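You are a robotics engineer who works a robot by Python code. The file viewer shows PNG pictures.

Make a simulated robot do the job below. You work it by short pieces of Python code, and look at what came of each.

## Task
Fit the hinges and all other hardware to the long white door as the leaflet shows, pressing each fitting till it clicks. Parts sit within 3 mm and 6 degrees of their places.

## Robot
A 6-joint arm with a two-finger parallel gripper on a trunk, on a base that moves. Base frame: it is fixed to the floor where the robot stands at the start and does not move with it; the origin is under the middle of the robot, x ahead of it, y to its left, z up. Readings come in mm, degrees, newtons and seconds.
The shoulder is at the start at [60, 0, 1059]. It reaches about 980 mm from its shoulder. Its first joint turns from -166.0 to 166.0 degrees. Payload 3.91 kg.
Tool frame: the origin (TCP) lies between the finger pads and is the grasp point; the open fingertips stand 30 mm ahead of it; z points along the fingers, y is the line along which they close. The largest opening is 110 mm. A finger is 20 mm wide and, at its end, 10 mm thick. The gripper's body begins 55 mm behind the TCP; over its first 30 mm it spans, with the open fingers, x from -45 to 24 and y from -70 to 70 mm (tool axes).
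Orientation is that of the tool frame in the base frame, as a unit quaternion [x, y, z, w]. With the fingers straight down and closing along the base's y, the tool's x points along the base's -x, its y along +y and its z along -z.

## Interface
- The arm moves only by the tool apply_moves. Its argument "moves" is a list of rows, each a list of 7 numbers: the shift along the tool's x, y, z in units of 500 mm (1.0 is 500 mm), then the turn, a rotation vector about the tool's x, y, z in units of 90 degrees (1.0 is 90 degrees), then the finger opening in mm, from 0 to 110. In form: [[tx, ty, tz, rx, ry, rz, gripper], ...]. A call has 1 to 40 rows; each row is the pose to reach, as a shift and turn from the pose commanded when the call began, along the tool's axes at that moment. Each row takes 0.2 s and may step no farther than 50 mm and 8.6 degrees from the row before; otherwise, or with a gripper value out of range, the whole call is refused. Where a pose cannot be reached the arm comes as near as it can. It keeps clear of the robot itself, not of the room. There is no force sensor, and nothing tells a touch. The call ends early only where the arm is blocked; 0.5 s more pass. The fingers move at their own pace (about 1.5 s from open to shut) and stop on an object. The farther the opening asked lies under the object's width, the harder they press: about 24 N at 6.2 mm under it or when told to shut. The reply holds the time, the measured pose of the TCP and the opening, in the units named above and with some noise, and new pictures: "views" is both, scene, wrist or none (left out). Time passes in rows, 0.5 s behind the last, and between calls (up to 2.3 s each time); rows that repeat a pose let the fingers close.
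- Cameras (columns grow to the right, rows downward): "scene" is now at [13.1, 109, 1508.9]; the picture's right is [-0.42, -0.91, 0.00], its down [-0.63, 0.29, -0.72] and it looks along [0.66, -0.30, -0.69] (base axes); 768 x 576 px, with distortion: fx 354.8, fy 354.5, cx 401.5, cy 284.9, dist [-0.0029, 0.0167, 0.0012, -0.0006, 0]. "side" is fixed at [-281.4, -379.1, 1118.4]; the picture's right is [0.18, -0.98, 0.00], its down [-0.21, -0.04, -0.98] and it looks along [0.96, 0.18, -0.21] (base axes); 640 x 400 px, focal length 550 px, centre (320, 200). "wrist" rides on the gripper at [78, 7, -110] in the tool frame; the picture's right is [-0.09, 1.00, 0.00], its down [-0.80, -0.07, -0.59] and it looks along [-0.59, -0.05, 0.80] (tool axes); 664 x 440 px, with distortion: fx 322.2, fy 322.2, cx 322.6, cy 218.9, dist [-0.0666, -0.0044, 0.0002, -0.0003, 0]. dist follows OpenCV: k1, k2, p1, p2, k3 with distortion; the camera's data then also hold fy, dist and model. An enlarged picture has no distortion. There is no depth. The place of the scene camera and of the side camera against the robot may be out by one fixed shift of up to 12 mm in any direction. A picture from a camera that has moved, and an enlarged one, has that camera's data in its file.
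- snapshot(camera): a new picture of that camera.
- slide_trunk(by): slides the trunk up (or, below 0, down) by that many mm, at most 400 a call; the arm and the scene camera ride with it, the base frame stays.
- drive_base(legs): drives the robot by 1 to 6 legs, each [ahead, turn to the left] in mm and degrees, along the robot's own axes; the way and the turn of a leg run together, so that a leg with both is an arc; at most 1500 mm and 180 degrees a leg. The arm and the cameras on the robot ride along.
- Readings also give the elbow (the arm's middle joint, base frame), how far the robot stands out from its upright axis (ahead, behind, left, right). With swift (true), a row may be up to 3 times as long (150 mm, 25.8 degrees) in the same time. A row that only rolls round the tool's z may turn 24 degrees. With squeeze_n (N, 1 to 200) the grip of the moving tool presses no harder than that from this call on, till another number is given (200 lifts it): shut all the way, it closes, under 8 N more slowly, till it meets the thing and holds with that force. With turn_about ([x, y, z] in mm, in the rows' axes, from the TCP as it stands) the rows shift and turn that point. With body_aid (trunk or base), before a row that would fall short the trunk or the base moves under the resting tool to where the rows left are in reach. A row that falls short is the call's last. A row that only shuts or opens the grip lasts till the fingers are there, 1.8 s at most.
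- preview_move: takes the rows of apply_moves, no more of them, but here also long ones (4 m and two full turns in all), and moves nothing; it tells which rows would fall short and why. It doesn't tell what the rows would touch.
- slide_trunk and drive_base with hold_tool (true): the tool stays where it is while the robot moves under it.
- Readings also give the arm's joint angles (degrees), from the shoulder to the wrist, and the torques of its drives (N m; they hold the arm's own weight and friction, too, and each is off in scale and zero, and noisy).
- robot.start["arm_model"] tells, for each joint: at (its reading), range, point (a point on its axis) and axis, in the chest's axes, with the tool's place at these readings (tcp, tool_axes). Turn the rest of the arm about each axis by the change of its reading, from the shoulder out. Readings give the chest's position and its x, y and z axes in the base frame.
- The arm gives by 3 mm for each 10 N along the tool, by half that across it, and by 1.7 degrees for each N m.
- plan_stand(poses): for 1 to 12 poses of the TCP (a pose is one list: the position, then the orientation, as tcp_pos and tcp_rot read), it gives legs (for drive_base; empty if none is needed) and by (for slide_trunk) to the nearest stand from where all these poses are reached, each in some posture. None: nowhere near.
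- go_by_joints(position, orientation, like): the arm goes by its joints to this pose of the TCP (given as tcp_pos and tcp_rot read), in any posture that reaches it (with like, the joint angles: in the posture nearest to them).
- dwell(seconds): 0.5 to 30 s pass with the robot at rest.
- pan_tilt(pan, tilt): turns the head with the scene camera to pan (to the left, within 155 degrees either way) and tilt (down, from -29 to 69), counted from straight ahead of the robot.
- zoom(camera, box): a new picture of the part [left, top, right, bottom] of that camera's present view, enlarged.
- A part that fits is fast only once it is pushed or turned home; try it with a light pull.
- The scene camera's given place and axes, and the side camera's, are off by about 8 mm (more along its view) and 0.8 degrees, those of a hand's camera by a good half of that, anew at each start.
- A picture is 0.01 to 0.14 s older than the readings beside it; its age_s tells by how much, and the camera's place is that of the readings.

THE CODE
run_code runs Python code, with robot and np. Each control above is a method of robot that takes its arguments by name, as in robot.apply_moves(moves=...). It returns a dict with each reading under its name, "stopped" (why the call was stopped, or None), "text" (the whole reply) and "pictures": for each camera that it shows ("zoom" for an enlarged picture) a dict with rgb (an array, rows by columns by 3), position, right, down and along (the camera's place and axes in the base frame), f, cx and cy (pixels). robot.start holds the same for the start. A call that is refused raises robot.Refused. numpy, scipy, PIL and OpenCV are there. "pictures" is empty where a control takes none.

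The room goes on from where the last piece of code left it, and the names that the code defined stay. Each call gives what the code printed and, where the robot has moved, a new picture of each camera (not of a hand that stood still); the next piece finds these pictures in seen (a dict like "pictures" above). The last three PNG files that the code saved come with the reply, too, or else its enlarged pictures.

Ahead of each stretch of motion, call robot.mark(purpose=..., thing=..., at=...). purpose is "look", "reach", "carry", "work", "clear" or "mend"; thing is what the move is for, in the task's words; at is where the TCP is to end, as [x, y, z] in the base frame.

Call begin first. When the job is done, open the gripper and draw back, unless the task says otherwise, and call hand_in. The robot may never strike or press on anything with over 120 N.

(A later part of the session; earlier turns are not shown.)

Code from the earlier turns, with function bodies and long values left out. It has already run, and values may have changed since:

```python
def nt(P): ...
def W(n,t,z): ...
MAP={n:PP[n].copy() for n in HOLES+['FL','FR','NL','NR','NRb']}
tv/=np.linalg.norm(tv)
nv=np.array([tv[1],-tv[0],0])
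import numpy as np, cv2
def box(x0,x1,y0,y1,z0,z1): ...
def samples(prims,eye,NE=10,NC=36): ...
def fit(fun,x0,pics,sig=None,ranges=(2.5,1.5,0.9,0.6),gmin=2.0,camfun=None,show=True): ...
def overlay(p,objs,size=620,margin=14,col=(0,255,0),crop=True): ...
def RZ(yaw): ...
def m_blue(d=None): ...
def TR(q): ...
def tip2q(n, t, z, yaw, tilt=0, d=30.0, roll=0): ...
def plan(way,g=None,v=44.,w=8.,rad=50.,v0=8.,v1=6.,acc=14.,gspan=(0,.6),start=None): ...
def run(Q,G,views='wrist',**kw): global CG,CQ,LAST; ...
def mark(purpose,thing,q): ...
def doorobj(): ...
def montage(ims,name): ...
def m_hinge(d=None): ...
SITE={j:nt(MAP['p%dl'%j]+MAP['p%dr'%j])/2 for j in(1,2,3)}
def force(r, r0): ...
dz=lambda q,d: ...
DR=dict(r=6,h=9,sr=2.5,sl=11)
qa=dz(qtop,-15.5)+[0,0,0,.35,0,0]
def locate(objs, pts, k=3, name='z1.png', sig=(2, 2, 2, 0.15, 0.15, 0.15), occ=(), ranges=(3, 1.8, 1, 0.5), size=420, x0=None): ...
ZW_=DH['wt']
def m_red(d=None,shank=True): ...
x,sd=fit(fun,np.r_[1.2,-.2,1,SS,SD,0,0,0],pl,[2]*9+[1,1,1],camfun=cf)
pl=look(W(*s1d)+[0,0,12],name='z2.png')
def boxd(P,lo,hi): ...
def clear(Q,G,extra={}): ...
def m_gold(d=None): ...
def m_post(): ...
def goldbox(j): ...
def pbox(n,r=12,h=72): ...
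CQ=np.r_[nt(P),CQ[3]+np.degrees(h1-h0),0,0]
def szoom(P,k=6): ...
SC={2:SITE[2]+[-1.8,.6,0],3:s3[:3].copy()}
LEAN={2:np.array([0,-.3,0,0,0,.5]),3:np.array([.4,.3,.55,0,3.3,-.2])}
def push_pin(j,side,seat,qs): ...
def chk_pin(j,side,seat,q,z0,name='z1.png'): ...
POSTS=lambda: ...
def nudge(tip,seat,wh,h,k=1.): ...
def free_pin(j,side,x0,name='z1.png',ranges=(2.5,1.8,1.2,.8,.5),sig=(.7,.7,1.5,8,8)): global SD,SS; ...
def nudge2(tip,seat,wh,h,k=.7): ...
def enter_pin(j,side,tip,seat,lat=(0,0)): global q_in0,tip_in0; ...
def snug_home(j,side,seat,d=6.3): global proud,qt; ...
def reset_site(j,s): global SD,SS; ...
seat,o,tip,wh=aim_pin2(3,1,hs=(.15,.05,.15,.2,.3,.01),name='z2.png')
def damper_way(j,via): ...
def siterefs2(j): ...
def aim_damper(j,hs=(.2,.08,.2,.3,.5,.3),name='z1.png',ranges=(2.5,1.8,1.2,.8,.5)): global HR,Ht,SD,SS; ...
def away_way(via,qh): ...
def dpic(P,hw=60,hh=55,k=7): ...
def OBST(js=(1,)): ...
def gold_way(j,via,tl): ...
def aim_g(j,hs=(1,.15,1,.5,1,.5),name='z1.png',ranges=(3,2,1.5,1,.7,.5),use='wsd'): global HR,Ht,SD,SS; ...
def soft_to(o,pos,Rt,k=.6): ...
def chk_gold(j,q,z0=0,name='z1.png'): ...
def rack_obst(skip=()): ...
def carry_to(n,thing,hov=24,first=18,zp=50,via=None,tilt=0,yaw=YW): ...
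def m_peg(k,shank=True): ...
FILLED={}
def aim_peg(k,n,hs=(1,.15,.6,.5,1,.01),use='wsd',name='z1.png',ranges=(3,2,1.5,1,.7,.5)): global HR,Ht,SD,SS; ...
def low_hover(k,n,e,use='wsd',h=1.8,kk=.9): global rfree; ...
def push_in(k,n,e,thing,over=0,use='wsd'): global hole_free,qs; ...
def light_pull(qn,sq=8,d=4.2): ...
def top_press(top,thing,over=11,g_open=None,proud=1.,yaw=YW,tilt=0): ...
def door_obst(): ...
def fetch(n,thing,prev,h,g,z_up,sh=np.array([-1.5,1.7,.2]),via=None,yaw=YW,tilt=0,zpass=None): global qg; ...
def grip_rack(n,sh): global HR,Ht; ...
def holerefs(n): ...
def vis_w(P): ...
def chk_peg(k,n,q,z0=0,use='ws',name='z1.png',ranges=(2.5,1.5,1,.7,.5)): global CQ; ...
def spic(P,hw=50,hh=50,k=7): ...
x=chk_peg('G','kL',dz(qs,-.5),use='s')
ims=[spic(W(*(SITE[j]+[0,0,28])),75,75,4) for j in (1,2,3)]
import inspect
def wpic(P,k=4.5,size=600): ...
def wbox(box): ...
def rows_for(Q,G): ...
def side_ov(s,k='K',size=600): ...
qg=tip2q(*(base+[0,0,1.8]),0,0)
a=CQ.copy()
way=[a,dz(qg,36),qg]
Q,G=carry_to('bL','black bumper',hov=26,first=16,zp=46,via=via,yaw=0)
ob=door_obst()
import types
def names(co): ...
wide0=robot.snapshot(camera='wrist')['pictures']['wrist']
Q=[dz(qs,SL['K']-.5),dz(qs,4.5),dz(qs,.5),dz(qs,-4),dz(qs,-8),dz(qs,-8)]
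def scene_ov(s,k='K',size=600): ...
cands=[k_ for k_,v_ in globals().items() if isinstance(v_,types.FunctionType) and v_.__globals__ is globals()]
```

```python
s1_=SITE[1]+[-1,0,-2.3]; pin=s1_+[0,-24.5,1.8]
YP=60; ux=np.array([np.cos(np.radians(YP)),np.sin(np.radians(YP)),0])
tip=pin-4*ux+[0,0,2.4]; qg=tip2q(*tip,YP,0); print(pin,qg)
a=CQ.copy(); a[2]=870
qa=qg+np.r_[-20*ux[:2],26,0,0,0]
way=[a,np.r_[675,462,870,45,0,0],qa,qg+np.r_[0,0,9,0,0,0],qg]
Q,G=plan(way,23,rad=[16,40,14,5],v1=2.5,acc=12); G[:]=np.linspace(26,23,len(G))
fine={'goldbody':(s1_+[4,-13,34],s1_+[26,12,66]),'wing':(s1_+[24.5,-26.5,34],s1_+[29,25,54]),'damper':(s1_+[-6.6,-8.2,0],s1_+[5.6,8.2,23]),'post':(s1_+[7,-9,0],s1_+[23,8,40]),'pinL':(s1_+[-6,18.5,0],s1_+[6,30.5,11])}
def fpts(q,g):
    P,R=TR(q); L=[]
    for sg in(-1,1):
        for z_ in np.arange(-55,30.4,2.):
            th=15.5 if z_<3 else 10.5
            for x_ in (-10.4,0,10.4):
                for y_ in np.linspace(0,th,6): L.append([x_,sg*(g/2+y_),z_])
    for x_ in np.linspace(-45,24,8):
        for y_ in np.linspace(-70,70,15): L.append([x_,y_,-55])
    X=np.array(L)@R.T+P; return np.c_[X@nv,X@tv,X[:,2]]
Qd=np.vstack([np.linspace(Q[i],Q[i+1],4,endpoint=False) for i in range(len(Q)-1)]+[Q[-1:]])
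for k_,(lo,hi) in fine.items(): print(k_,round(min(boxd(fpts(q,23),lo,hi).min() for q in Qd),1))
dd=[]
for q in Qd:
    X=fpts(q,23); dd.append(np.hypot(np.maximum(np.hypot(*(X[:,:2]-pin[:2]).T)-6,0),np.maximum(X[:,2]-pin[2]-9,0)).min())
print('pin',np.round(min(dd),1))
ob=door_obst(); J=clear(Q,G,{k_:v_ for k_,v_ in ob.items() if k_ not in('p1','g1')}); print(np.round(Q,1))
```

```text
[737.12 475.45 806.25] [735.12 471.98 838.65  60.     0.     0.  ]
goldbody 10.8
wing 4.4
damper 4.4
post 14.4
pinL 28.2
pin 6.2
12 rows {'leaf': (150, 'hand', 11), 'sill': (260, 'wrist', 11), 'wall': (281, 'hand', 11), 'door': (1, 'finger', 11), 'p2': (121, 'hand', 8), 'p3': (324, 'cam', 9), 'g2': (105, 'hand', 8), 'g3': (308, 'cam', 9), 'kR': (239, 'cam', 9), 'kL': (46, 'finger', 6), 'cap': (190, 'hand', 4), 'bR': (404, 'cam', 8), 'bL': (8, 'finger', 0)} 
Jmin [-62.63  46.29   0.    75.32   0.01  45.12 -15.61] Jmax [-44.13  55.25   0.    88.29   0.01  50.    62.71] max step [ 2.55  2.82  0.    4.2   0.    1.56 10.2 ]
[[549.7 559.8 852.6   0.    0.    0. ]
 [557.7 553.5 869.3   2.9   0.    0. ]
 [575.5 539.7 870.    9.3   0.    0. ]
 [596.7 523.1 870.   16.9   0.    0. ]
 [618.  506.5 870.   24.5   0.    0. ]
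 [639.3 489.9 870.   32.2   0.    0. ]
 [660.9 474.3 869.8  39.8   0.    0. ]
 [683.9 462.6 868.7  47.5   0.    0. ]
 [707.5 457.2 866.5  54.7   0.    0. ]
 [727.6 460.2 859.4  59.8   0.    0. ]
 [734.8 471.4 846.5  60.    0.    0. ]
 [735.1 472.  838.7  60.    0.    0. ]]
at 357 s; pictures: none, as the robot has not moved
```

```python
mark('clear','black bumper',a)
r=run(np.array([CQ]),np.array([26.]),views='none',squeeze_n=200)
mark('reach','red pin',qg)
r=run(Q,G); rfree=r
objs=[(m_red(shank=False),RZ(0),W(*(SITE[1]+[0,-24.5,1.8])))]
sh=locate(objs,[W(*pin)+[0,0,4]],4,x0=[-1,0,-2.3],size=600)
wv1=wbox([250,100,400,240]); montage([wv1,spic(W(*pin)+[0,0,8],90,90,3)],'z2.png')
```

```text
t 357.7 rows 1 cmd [549.72 559.77 839.43   0.     0.     0.  ] err [ 0.93 -0.15  3.27] [ 0.2   0.16 -0.12] grip 25.8 J [-62.6, 50.0, 0.0, 85.8, 0.2, 44.1, 62.5] tq [-0.21, -26.03, -0.93, -7.16, 0.07, 0.11, 0.06] chestz 1059.4 
t 360.7 rows 12 cmd [735.12 471.98 838.65  60.     0.     0.  ] err [ 1.57 -0.67  1.45] [0.   0.   0.23] grip 22.7 J [-44.4, 55.2, 0.0, 75.3, 0.0, 49.6, -15.8] tq [0.16, -28.25, -1.45, -7.08, 0.1, 0.2, 0.06] chestz 1059.4 
  fit n 76 median err mm 0.17
shift [-0.82  0.43 -1.9 ] rot [-0.  0.  0.] sd [0.35 0.47 0.98]
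at 361 s; pictures: scene, wrist, side, z1.png, z2.png
```

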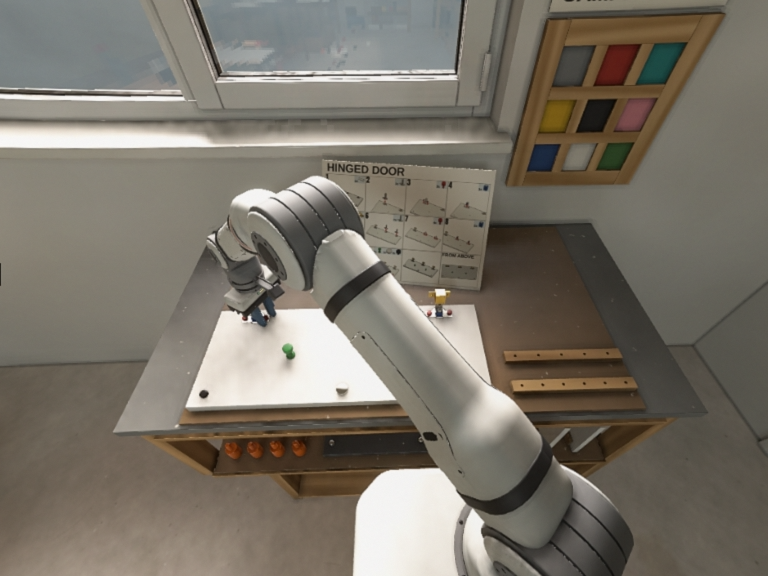

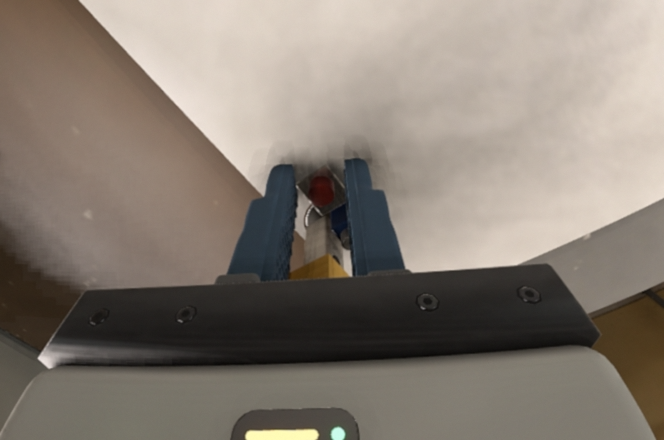

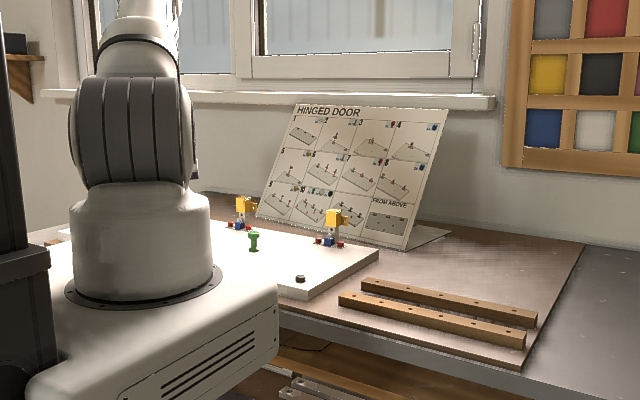

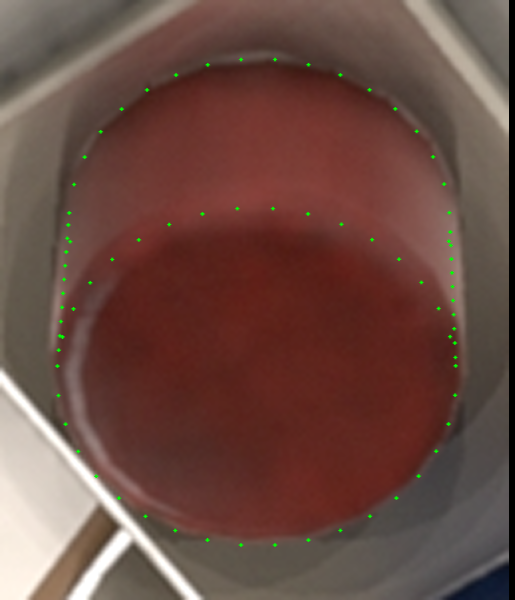

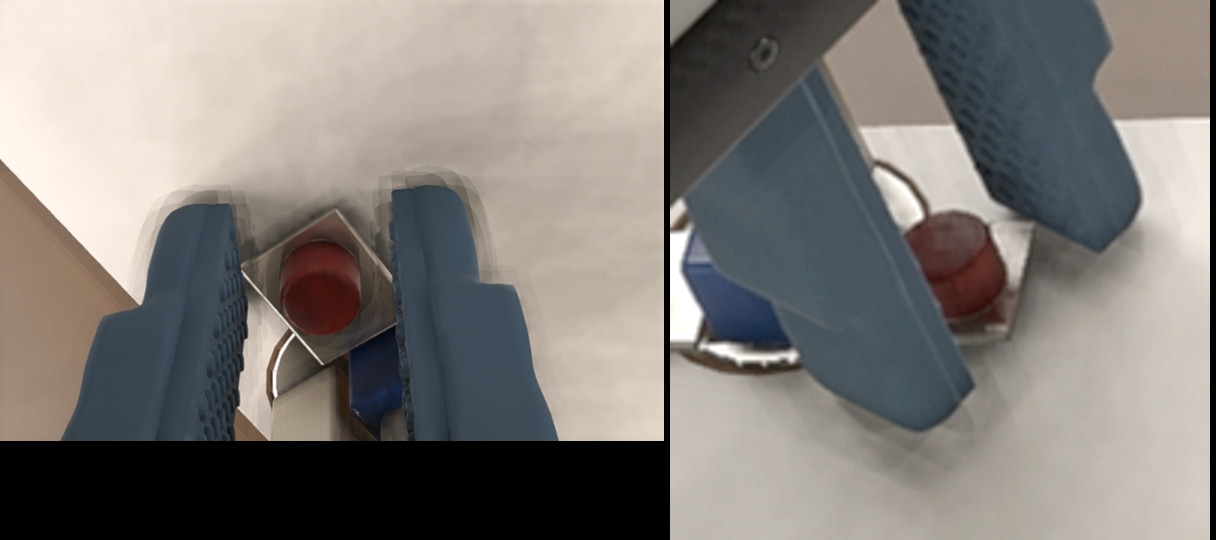

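```python
qn=CQ.copy(); mark('work','red pin',dz(qn,3.6))
sp1=spic(W(*pin)+[0,0,8],60,60,5)
Q=[qn,dz(qn,1),dz(qn,2.5),dz(qn,3.6)]
r=run(np.array(Q),np.zeros(4),squeeze_n=5); print('force',force(r,rfree),r['gripper_width'])
wv2=wbox([250,100,400,240]); sp2=spic(W(*pin)+[0,0,8],60,60,5)
montage([wv1,wv2],'z1.png'); montage([sp1,sp2],'z2.png')
```

```text
t 362.5 rows 4 cmd [735.12 471.98 842.25  60.     0.     0.  ] err [ 1.28 -0.47 -1.65] [-0.07  0.09  0.34] grip 11.5 J [-44.4, 55.0, 0.0, 75.3, 0.0, 49.8, -15.7] tq [0.02, -33.91, -1.75, -9.84, -0.06, 0.14, 0.03] chestz 1059.2 
force [-8.6 -9. ] 11.5
at 363 s; pictures: scene, wrist, side, z1.png, z2.png
```

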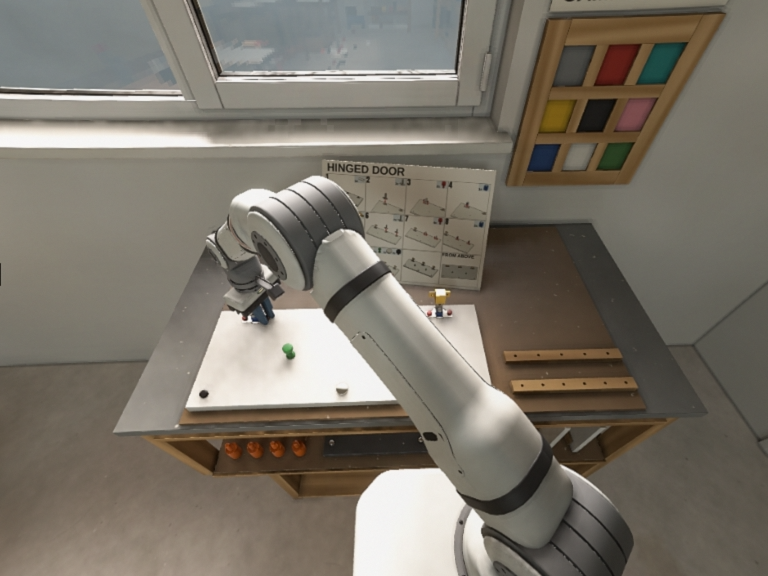

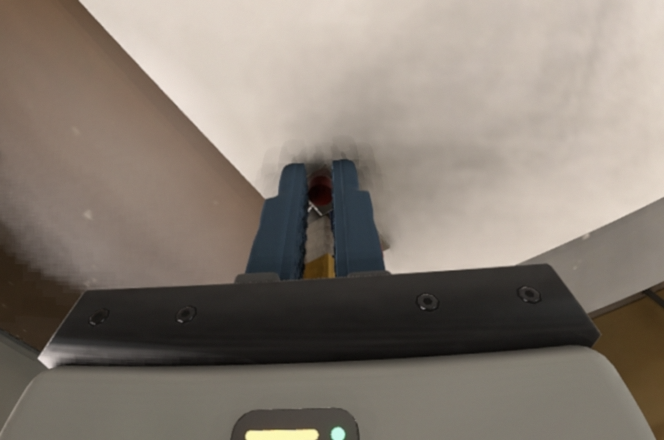

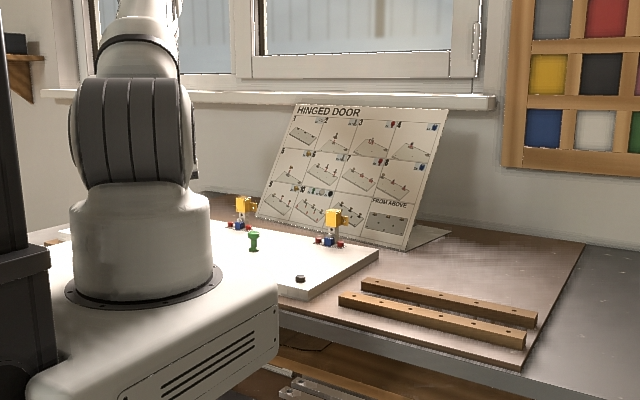

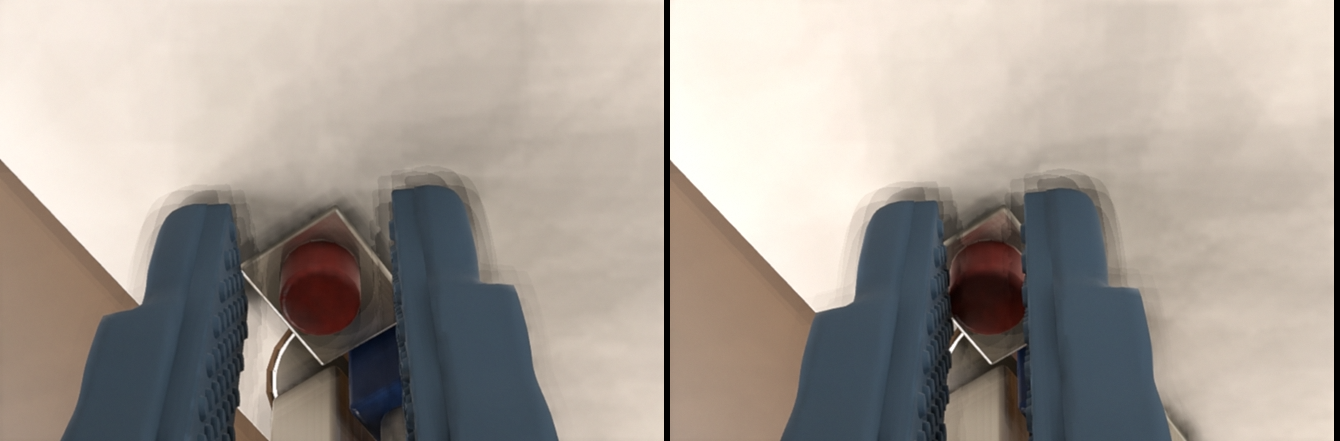

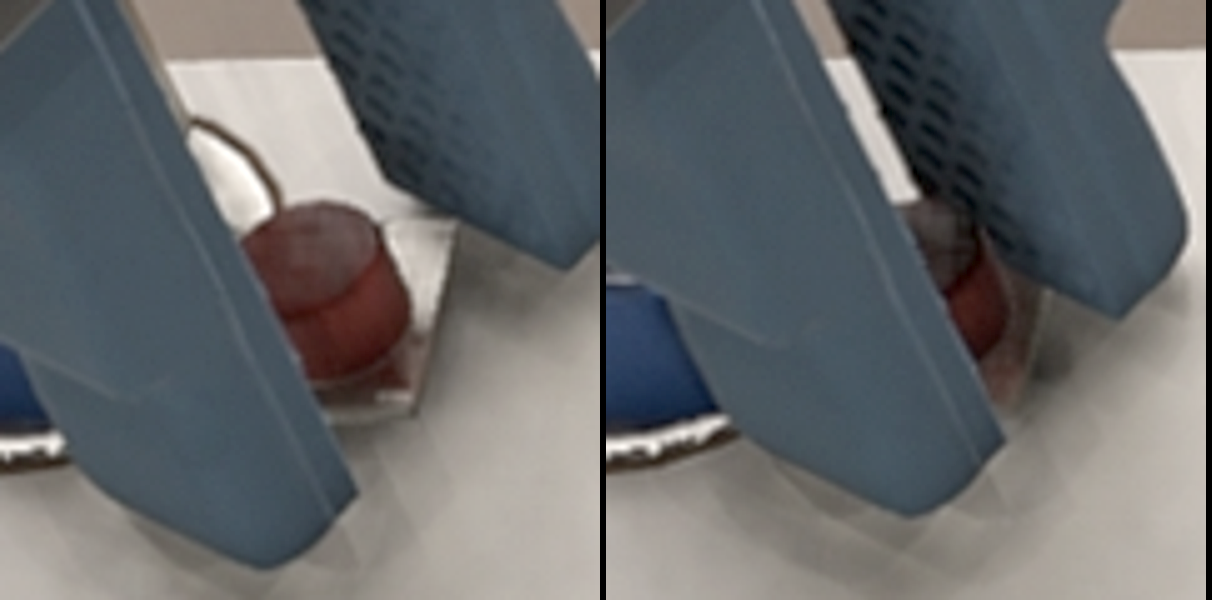

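```python
qa=CQ+np.r_[-20*ux[:2],26,0,0,0]; qe=np.r_[680,395,985,60,0,0]
Q,G=plan([dz(CQ,5),qa,qe],22,rad=[4,20],v0=6,v1=6,acc=12); G[:]=np.r_[22,22,np.linspace(24,60,len(G)-2)]
Qd=np.vstack([np.linspace(Q[i],Q[i+1],4,endpoint=False) for i in range(len(Q)-1)]+[Q[-1:]]); Gd=np.r_[np.repeat(G[1:],4),G[-1]]
cl={k_:round(min(boxd(fpts(q,g),lo,hi).min() for q,g in zip(Qd,Gd)),1) for k_,(lo,hi) in fine.items()}; print(cl)
J=clear(Q,G,{k_:v_ for k_,v_ in door_obst().items() if k_ not in('p1','g1')}); print(np.round(Q,1),G)
assert min(cl.values())>3.5
mark('clear','red pin',qe)
r=run(np.array([CQ]),np.array([22.]),views='none',squeeze_n=200)
r=run(Q,G,views='both')
```

```text
{'goldbody': np.float64(13.3), 'wing': np.float64(8.6), 'damper': np.float64(8.9), 'post': np.float64(17.6), 'pinL': np.float64(33.5)}
7 rows {'leaf': (156, 'hand', 0), 'sill': (261, 'hand', 0), 'wall': (283, 'hand', 0), 'door': (14, 'finger', 0), 'p2': (119, 'finger', 4), 'p3': (315, 'finger', 6), 'g2': (104, 'finger', 4), 'g3': (298, 'finger', 6), 'kR': (237, 'finger', 6), 'kL': (61, 'finger', 2), 'cap': (195, 'finger', 4), 'bR': (401, 'cam', 2), 'bL': (148, 'hand', 0)} 
Jmin [-44.31  31.72   0.    76.55   0.01  49.43 -17.16] Jmax [-42.75  53.51   0.    94.66   0.01  53.62 -15.61] max step [0.33 5.45 0.   4.41 0.   1.25 0.33]
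[[732.9 468.1 851.9  60.    0.    0. ]
 [725.4 455.7 868.3  60.    0.    0. ]
 [714.6 440.8 895.4  60.    0.    0. ]
 [701.4 423.3 929.6  60.    0.    0. ]
 [690.8 409.2 957.2  60.    0.    0. ]
 [683.6 399.8 975.6  60.    0.    0. ]
 [680.  395.  985.   60.    0.    0. ]] [22. 22. 24. 33. 42. 51. 60.]
t 363.2 rows 1 cmd [735.12 471.98 842.25  60.     0.     0.  ] err [ 1.   -0.04  2.05] [0.34 0.14 0.23] grip 21.5 J [-44.3, 54.6, 0.0, 75.6, 0.5, 49.6, -16.2] tq [-0.68, -28.89, -1.35, -7.88, 0.05, 0.1, 0.03] chestz 1059.4 
t 365.1 rows 7 cmd [680. 395. 985.  60.   0.   0.] err [ 2.48 -2.03  4.1 ] [ 0.26  0.22 -0.13] grip 60.0 J [-42.5, 31.5, 0.0, 94.6, 0.4, 53.9, -17.5] tq [-0.3, -21.75, -0.84, -8.02, 0.08, 0.35, 0.06] chestz 1059.3
at 365 s; pictures: scene, wrist, side
```

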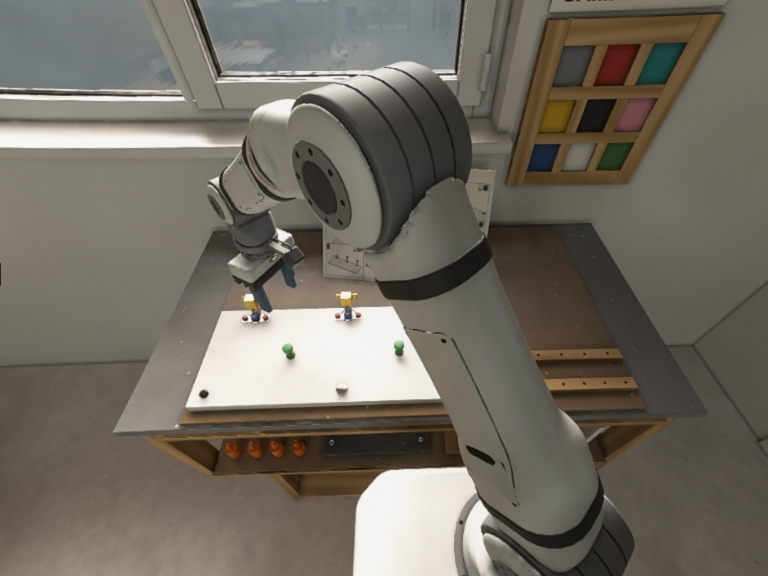

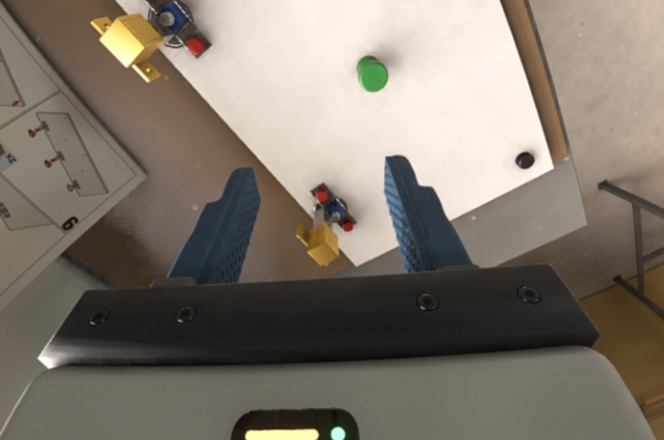

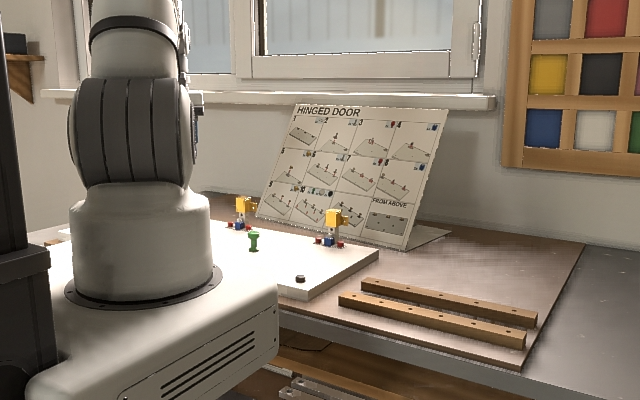

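```python
montage([spic(W(*SITE[1])+[0,0,25],100,100,2.8),wbox([270,170,390,275]),spic(W(*SITE[2])+[0,0,25],100,100,2.8)],'z1.png')
montage([dpic(W(*SITE[2])+[0,0,32],110,100,2.6),dpic(W(*SITE[3])+[0,0,32],130,115,2.3),dpic(MAP['kR']+[0,0,15],60,70,3.7),dpic(MAP['bR']+[0,0,4],50,50,5)],'z2.png')
# scene camera: one common shift, then each part's height over its mapped hole
names_=['kL','kR','cap','bL']; pl=[dict(szoom(MAP[m]+[0,0,10]),occ=[]) for m in names_]
def fun_fin(x):
    return [(m_peg(FILLED[m],False),RZ(0),MAP[m]+W(*x[:3])+[0,0,x[3+i]]) for i,m in enumerate(names_)]
x,sd=fit(fun_fin,np.zeros(7),pl,(1,1,1,1,1,1,1),ranges=(2,1.3,.8,.5)); print('common',x[:3],'heights',dict(zip(names_,np.round(x[3:],2))),sd)
ims=[]
for i,p in enumerate(pl): ims.append(overlay(p,[fun_fin(x)[i]],420))
montage(ims,'z3.png')
```

```text
Traceback (most recent call last):
  File "code214", line 1, in <module>
    montage([spic(W(*SITE[1])+[0,0,25],100,100,2.8),wbox([270,170,390,275]),spic(W(*SITE[2])+[0,0,25],100,100,2.8)],'z1.png')
             ~~~~^^^^^^^^^^^^^^^^^^^^^^^^^^^^^^^^^^
  File "code175", line 17, in spic
    p=szoom(P); uv=pj(p,P[None])[0][0].astype(int); s_=sub(p,(uv[0]-hw,uv[1]-hh,uv[0]+hw,uv[1]+hh),k)
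                                                       ~~~^^^^^^^^^^^^^^^^^^^^^^^^^^^^^^^^^^^^^^^^^^^
  File "code16", line 5, in sub
    im=Image.fromarray(p['rgb']).crop(box).resize(((x1-x0)*k,(y1-y0)*k),Image.BICUBIC)
TypeError: 'numpy.float64' object cannot be interpreted as an integer
at 365 s; pictures: 1058_zoom.png
```

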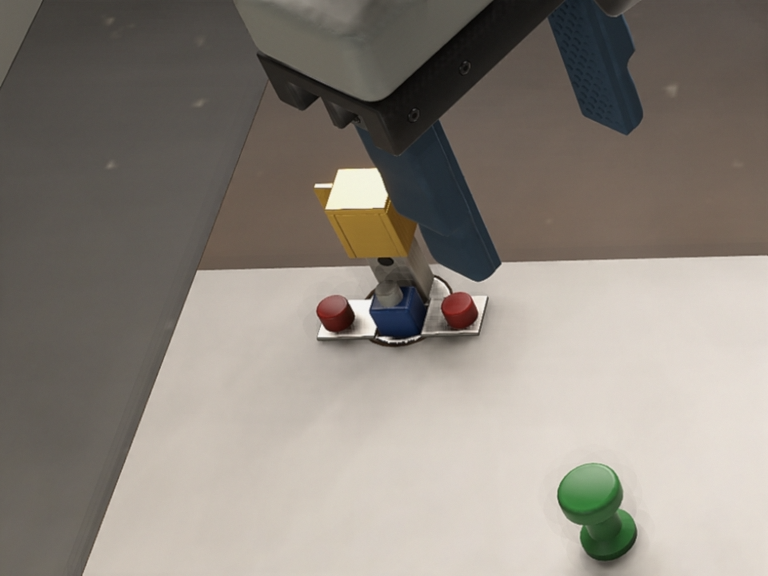

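```python
montage([spic(W(*SITE[1])+[0,0,25],100,100,3),wbox([270,170,390,275]),spic(W(*SITE[2])+[0,0,25],100,100,3)],'z1.png')
montage([dpic(W(*SITE[2])+[0,0,32],100,100,3),dpic(W(*SITE[3])+[0,0,32],120,115,3),dpic(MAP['kR']+[0,0,15],50,70,4),dpic(MAP['bR']+[0,0,4],40,50,5)],'z2.png')
names_=['kL','kR','cap','bL']; pl=[dict(szoom(MAP[m]+[0,0,10]),occ=[]) for m in names_]
def fun_fin(x):
    return [(m_peg(FILLED[m],False),RZ(0),MAP[m]+W(*x[:3])+[0,0,x[3+i]]) for i,m in enumerate(names_)]
x,sd=fit(fun_fin,np.zeros(7),pl,(1,1,1,1,1,1,1),ranges=(2,1.3,.8,.5)); print('common',x[:3],'heights',dict(zip(names_,np.round(x[3:],2))),sd)
montage([overlay(p,[fun_fin(x)[i]],420) for i,p in enumerate(pl)],'z3.png')
```

```text
fit n 899 median err mm 0.11
common [ 1.05 -0.3  -0.37] heights {'kL': np.float64(-0.19), 'kR': np.float64(-0.31), 'cap': np.float64(-0.3), 'bL': np.float64(0.42)} [0.11 0.05 0.48 0.47 0.48 0.5  0.5 ]
at 365 s; pictures: z1.png, z2.png, z3.png
```

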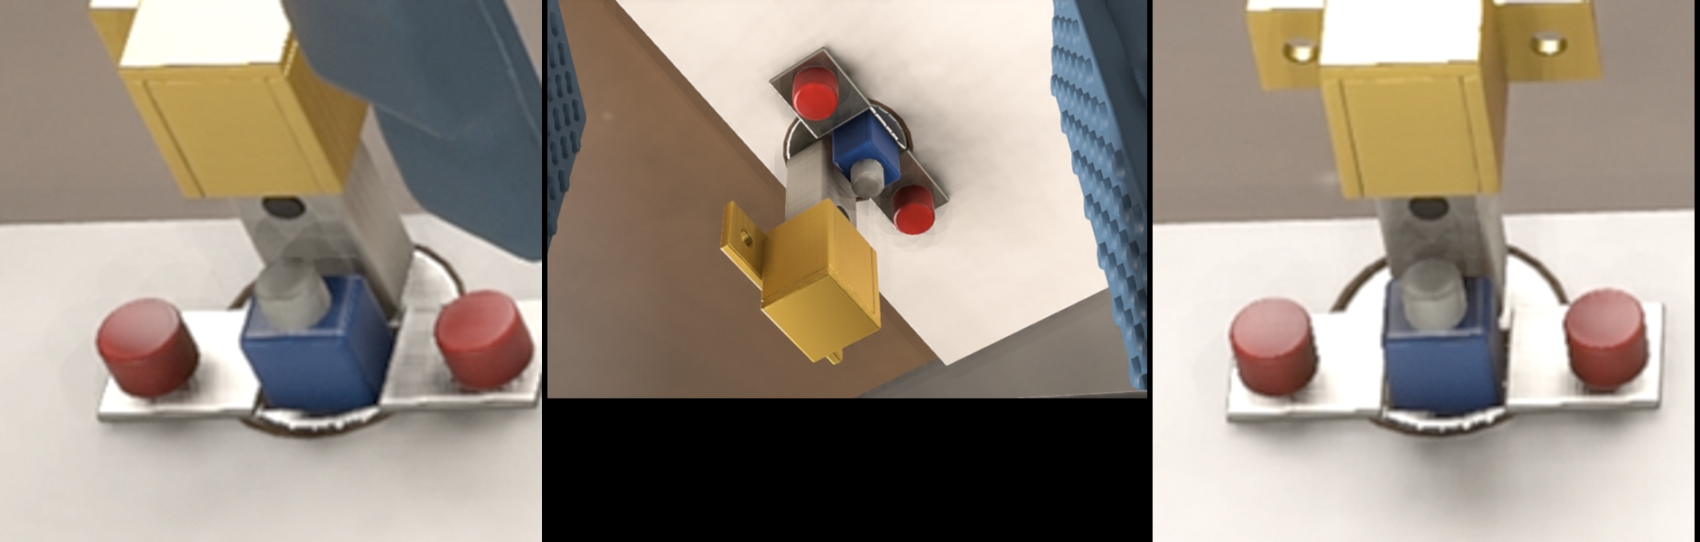

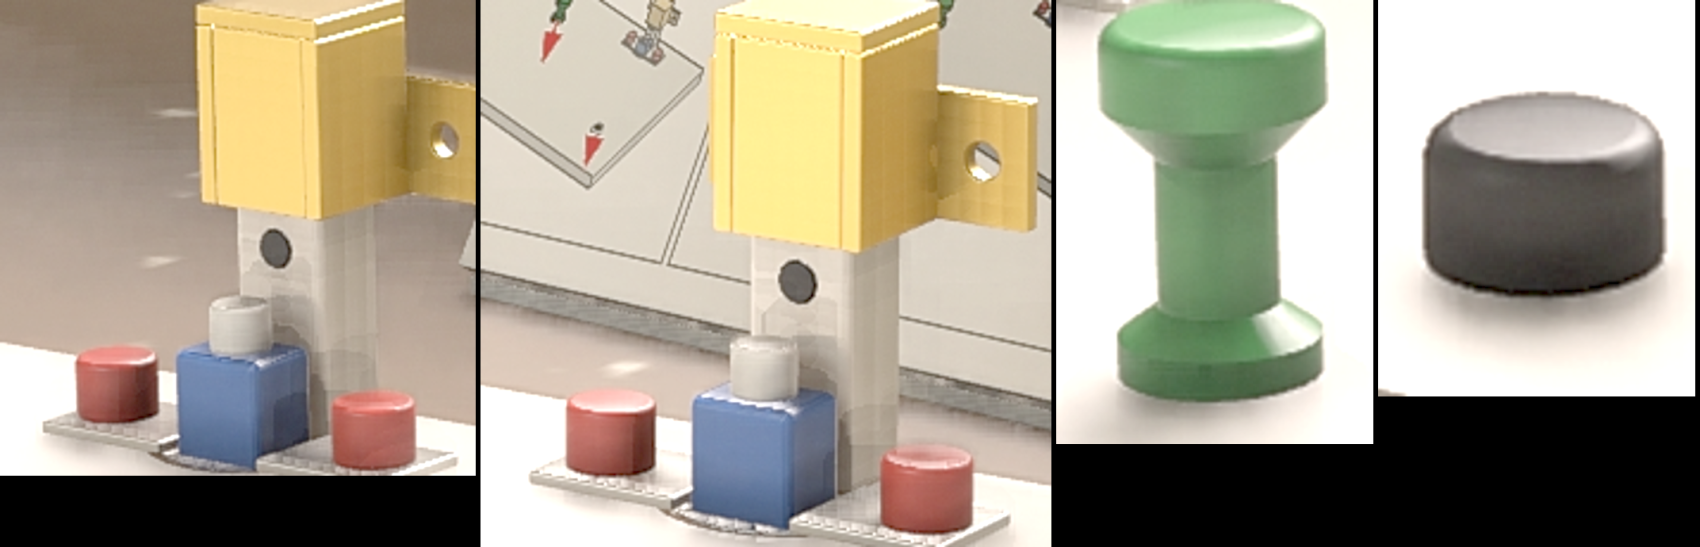

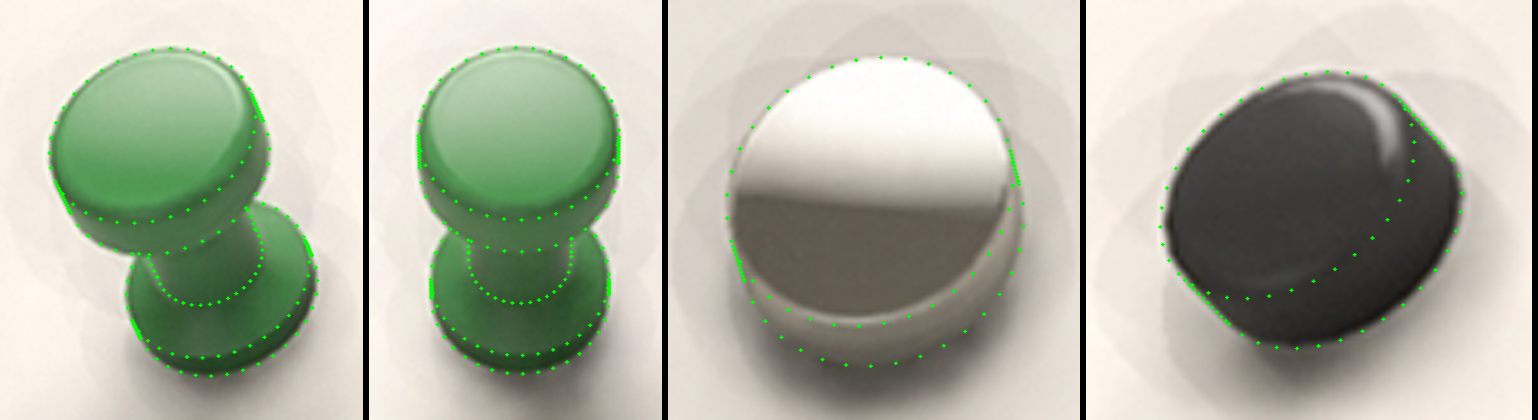

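```python
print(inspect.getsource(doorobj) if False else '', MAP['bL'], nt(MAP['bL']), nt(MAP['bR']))
import scipy.ndimage as ndi
def gray(p): return p['rgb'].astype(float).mean(2)
def rayp(p,uv):
    d=np.c_[(uv[:,0]-p['cx'])/p['f'],(uv[:,1]-p['cy'])/p['f'],np.ones(len(uv))]
    if 'dist' in p and p['dist'] is not None and np.any(p['dist']):
        K=np.array([[p['f'],0,p['cx']],[0,p.get('fy',p['f']),p['cy']],[0,0,1.]]); d[:,:2]=cv2.undistortPoints(uv.reshape(-1,1,2).astype(float),K,np.array(p['dist'],float)).reshape(-1,2)
    return d@np.array([p['right'],p['down'],p['along']])
def ortho(p,c,z,half=34,res=.05):
    g_=np.arange(-half,half,res); N_,T_=np.meshgrid(c[0]+g_,c[1]+g_,indexing='ij')
    X=N_.reshape(-1,1)*nv+T_.reshape(-1,1)*tv+np.array([0,0,z])
    Rm=np.array([p['right'],p['down'],p['along']]); Rm/=np.linalg.norm(Rm,axis=1)[:,None]; C=(X-np.array(p['position']))@Rm.T
    xy=C[:,:2]/C[:,2:]
    if p.get('dist') is not None and np.any(p['dist']):
        k1,k2,p1,p2,k3=p['dist']; r2=(xy**2).sum(1); f_=1+k1*r2+k2*r2**2; x_,y_=xy.T
        xy=np.c_[x_*f_+2*p1*x_*y_+p2*(r2+2*x_*x_),y_*f_+p1*(r2+2*y_*y_)+2*p2*x_*y_]
    u=(xy[:,0]*p['f']+p['cx']).reshape(N_.shape).astype(np.float32); v=(xy[:,1]*p.get('fy',p['f'])+p['cy']).reshape(N_.shape).astype(np.float32)
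    return cv2.remap(p['rgb'],u,v,cv2.INTER_CUBIC),g_
cb=nt(MAP['bL'])
ps=szoom(MAP['bL']); im1,g_=ortho(ps,cb,806.8)
pw=robot.zoom(camera='wrist',box=[465,120,585,200])['pictures']['zoom']; im2,_=ortho(pw,cb,806.8)
im0,_=ortho(wide0,cb,806.8)
montage([cv2.resize(i[::-1,::-1],(560,560),interpolation=cv2.INTER_AREA) for i in (im0,im1,im2)],'z1.png'); print({k_:v_ for k_,v_ in wide0.items() if k_!='rgb'})
```

```text
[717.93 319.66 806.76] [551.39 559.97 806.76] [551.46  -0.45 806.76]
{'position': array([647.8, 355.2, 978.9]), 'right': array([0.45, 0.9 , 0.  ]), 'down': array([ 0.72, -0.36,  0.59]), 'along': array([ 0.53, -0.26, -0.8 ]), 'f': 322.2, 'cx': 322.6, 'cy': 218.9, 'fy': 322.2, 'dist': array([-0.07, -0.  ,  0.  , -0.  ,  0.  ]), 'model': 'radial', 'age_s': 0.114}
at 365 s; pictures: z1.png
```

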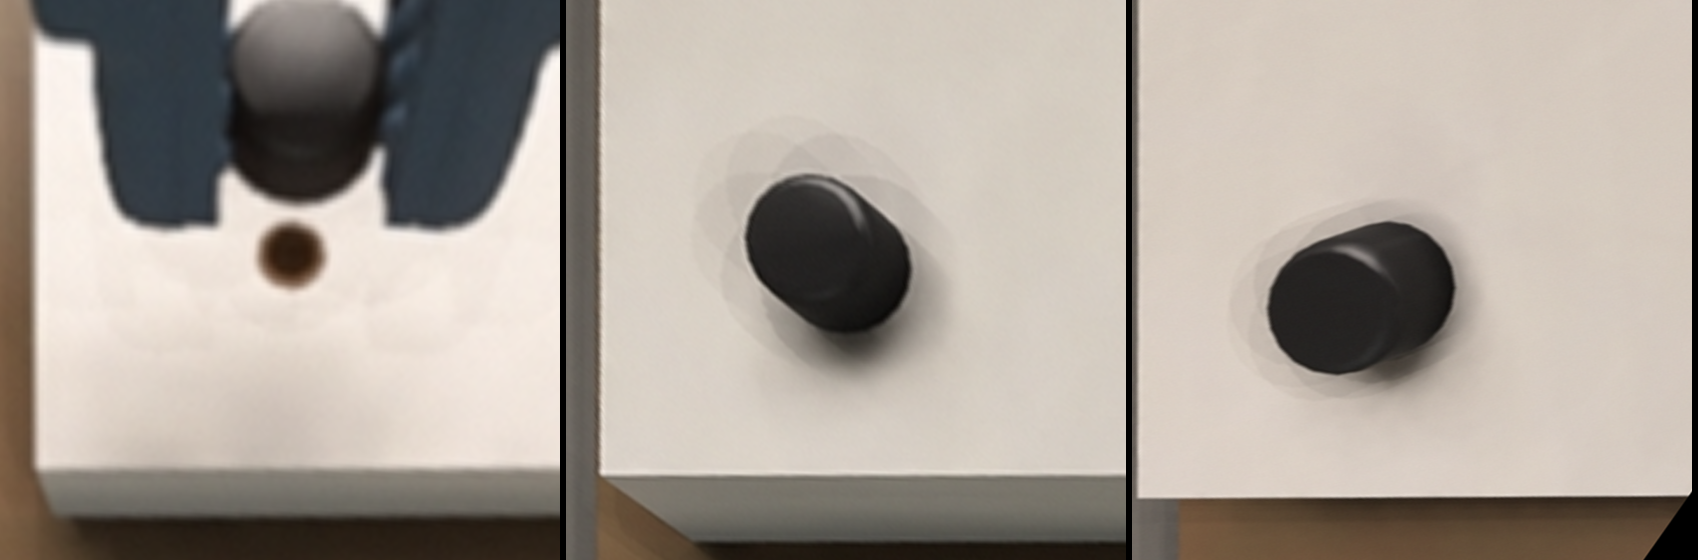

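Request:
hand_in()

```text
Handed in.
```

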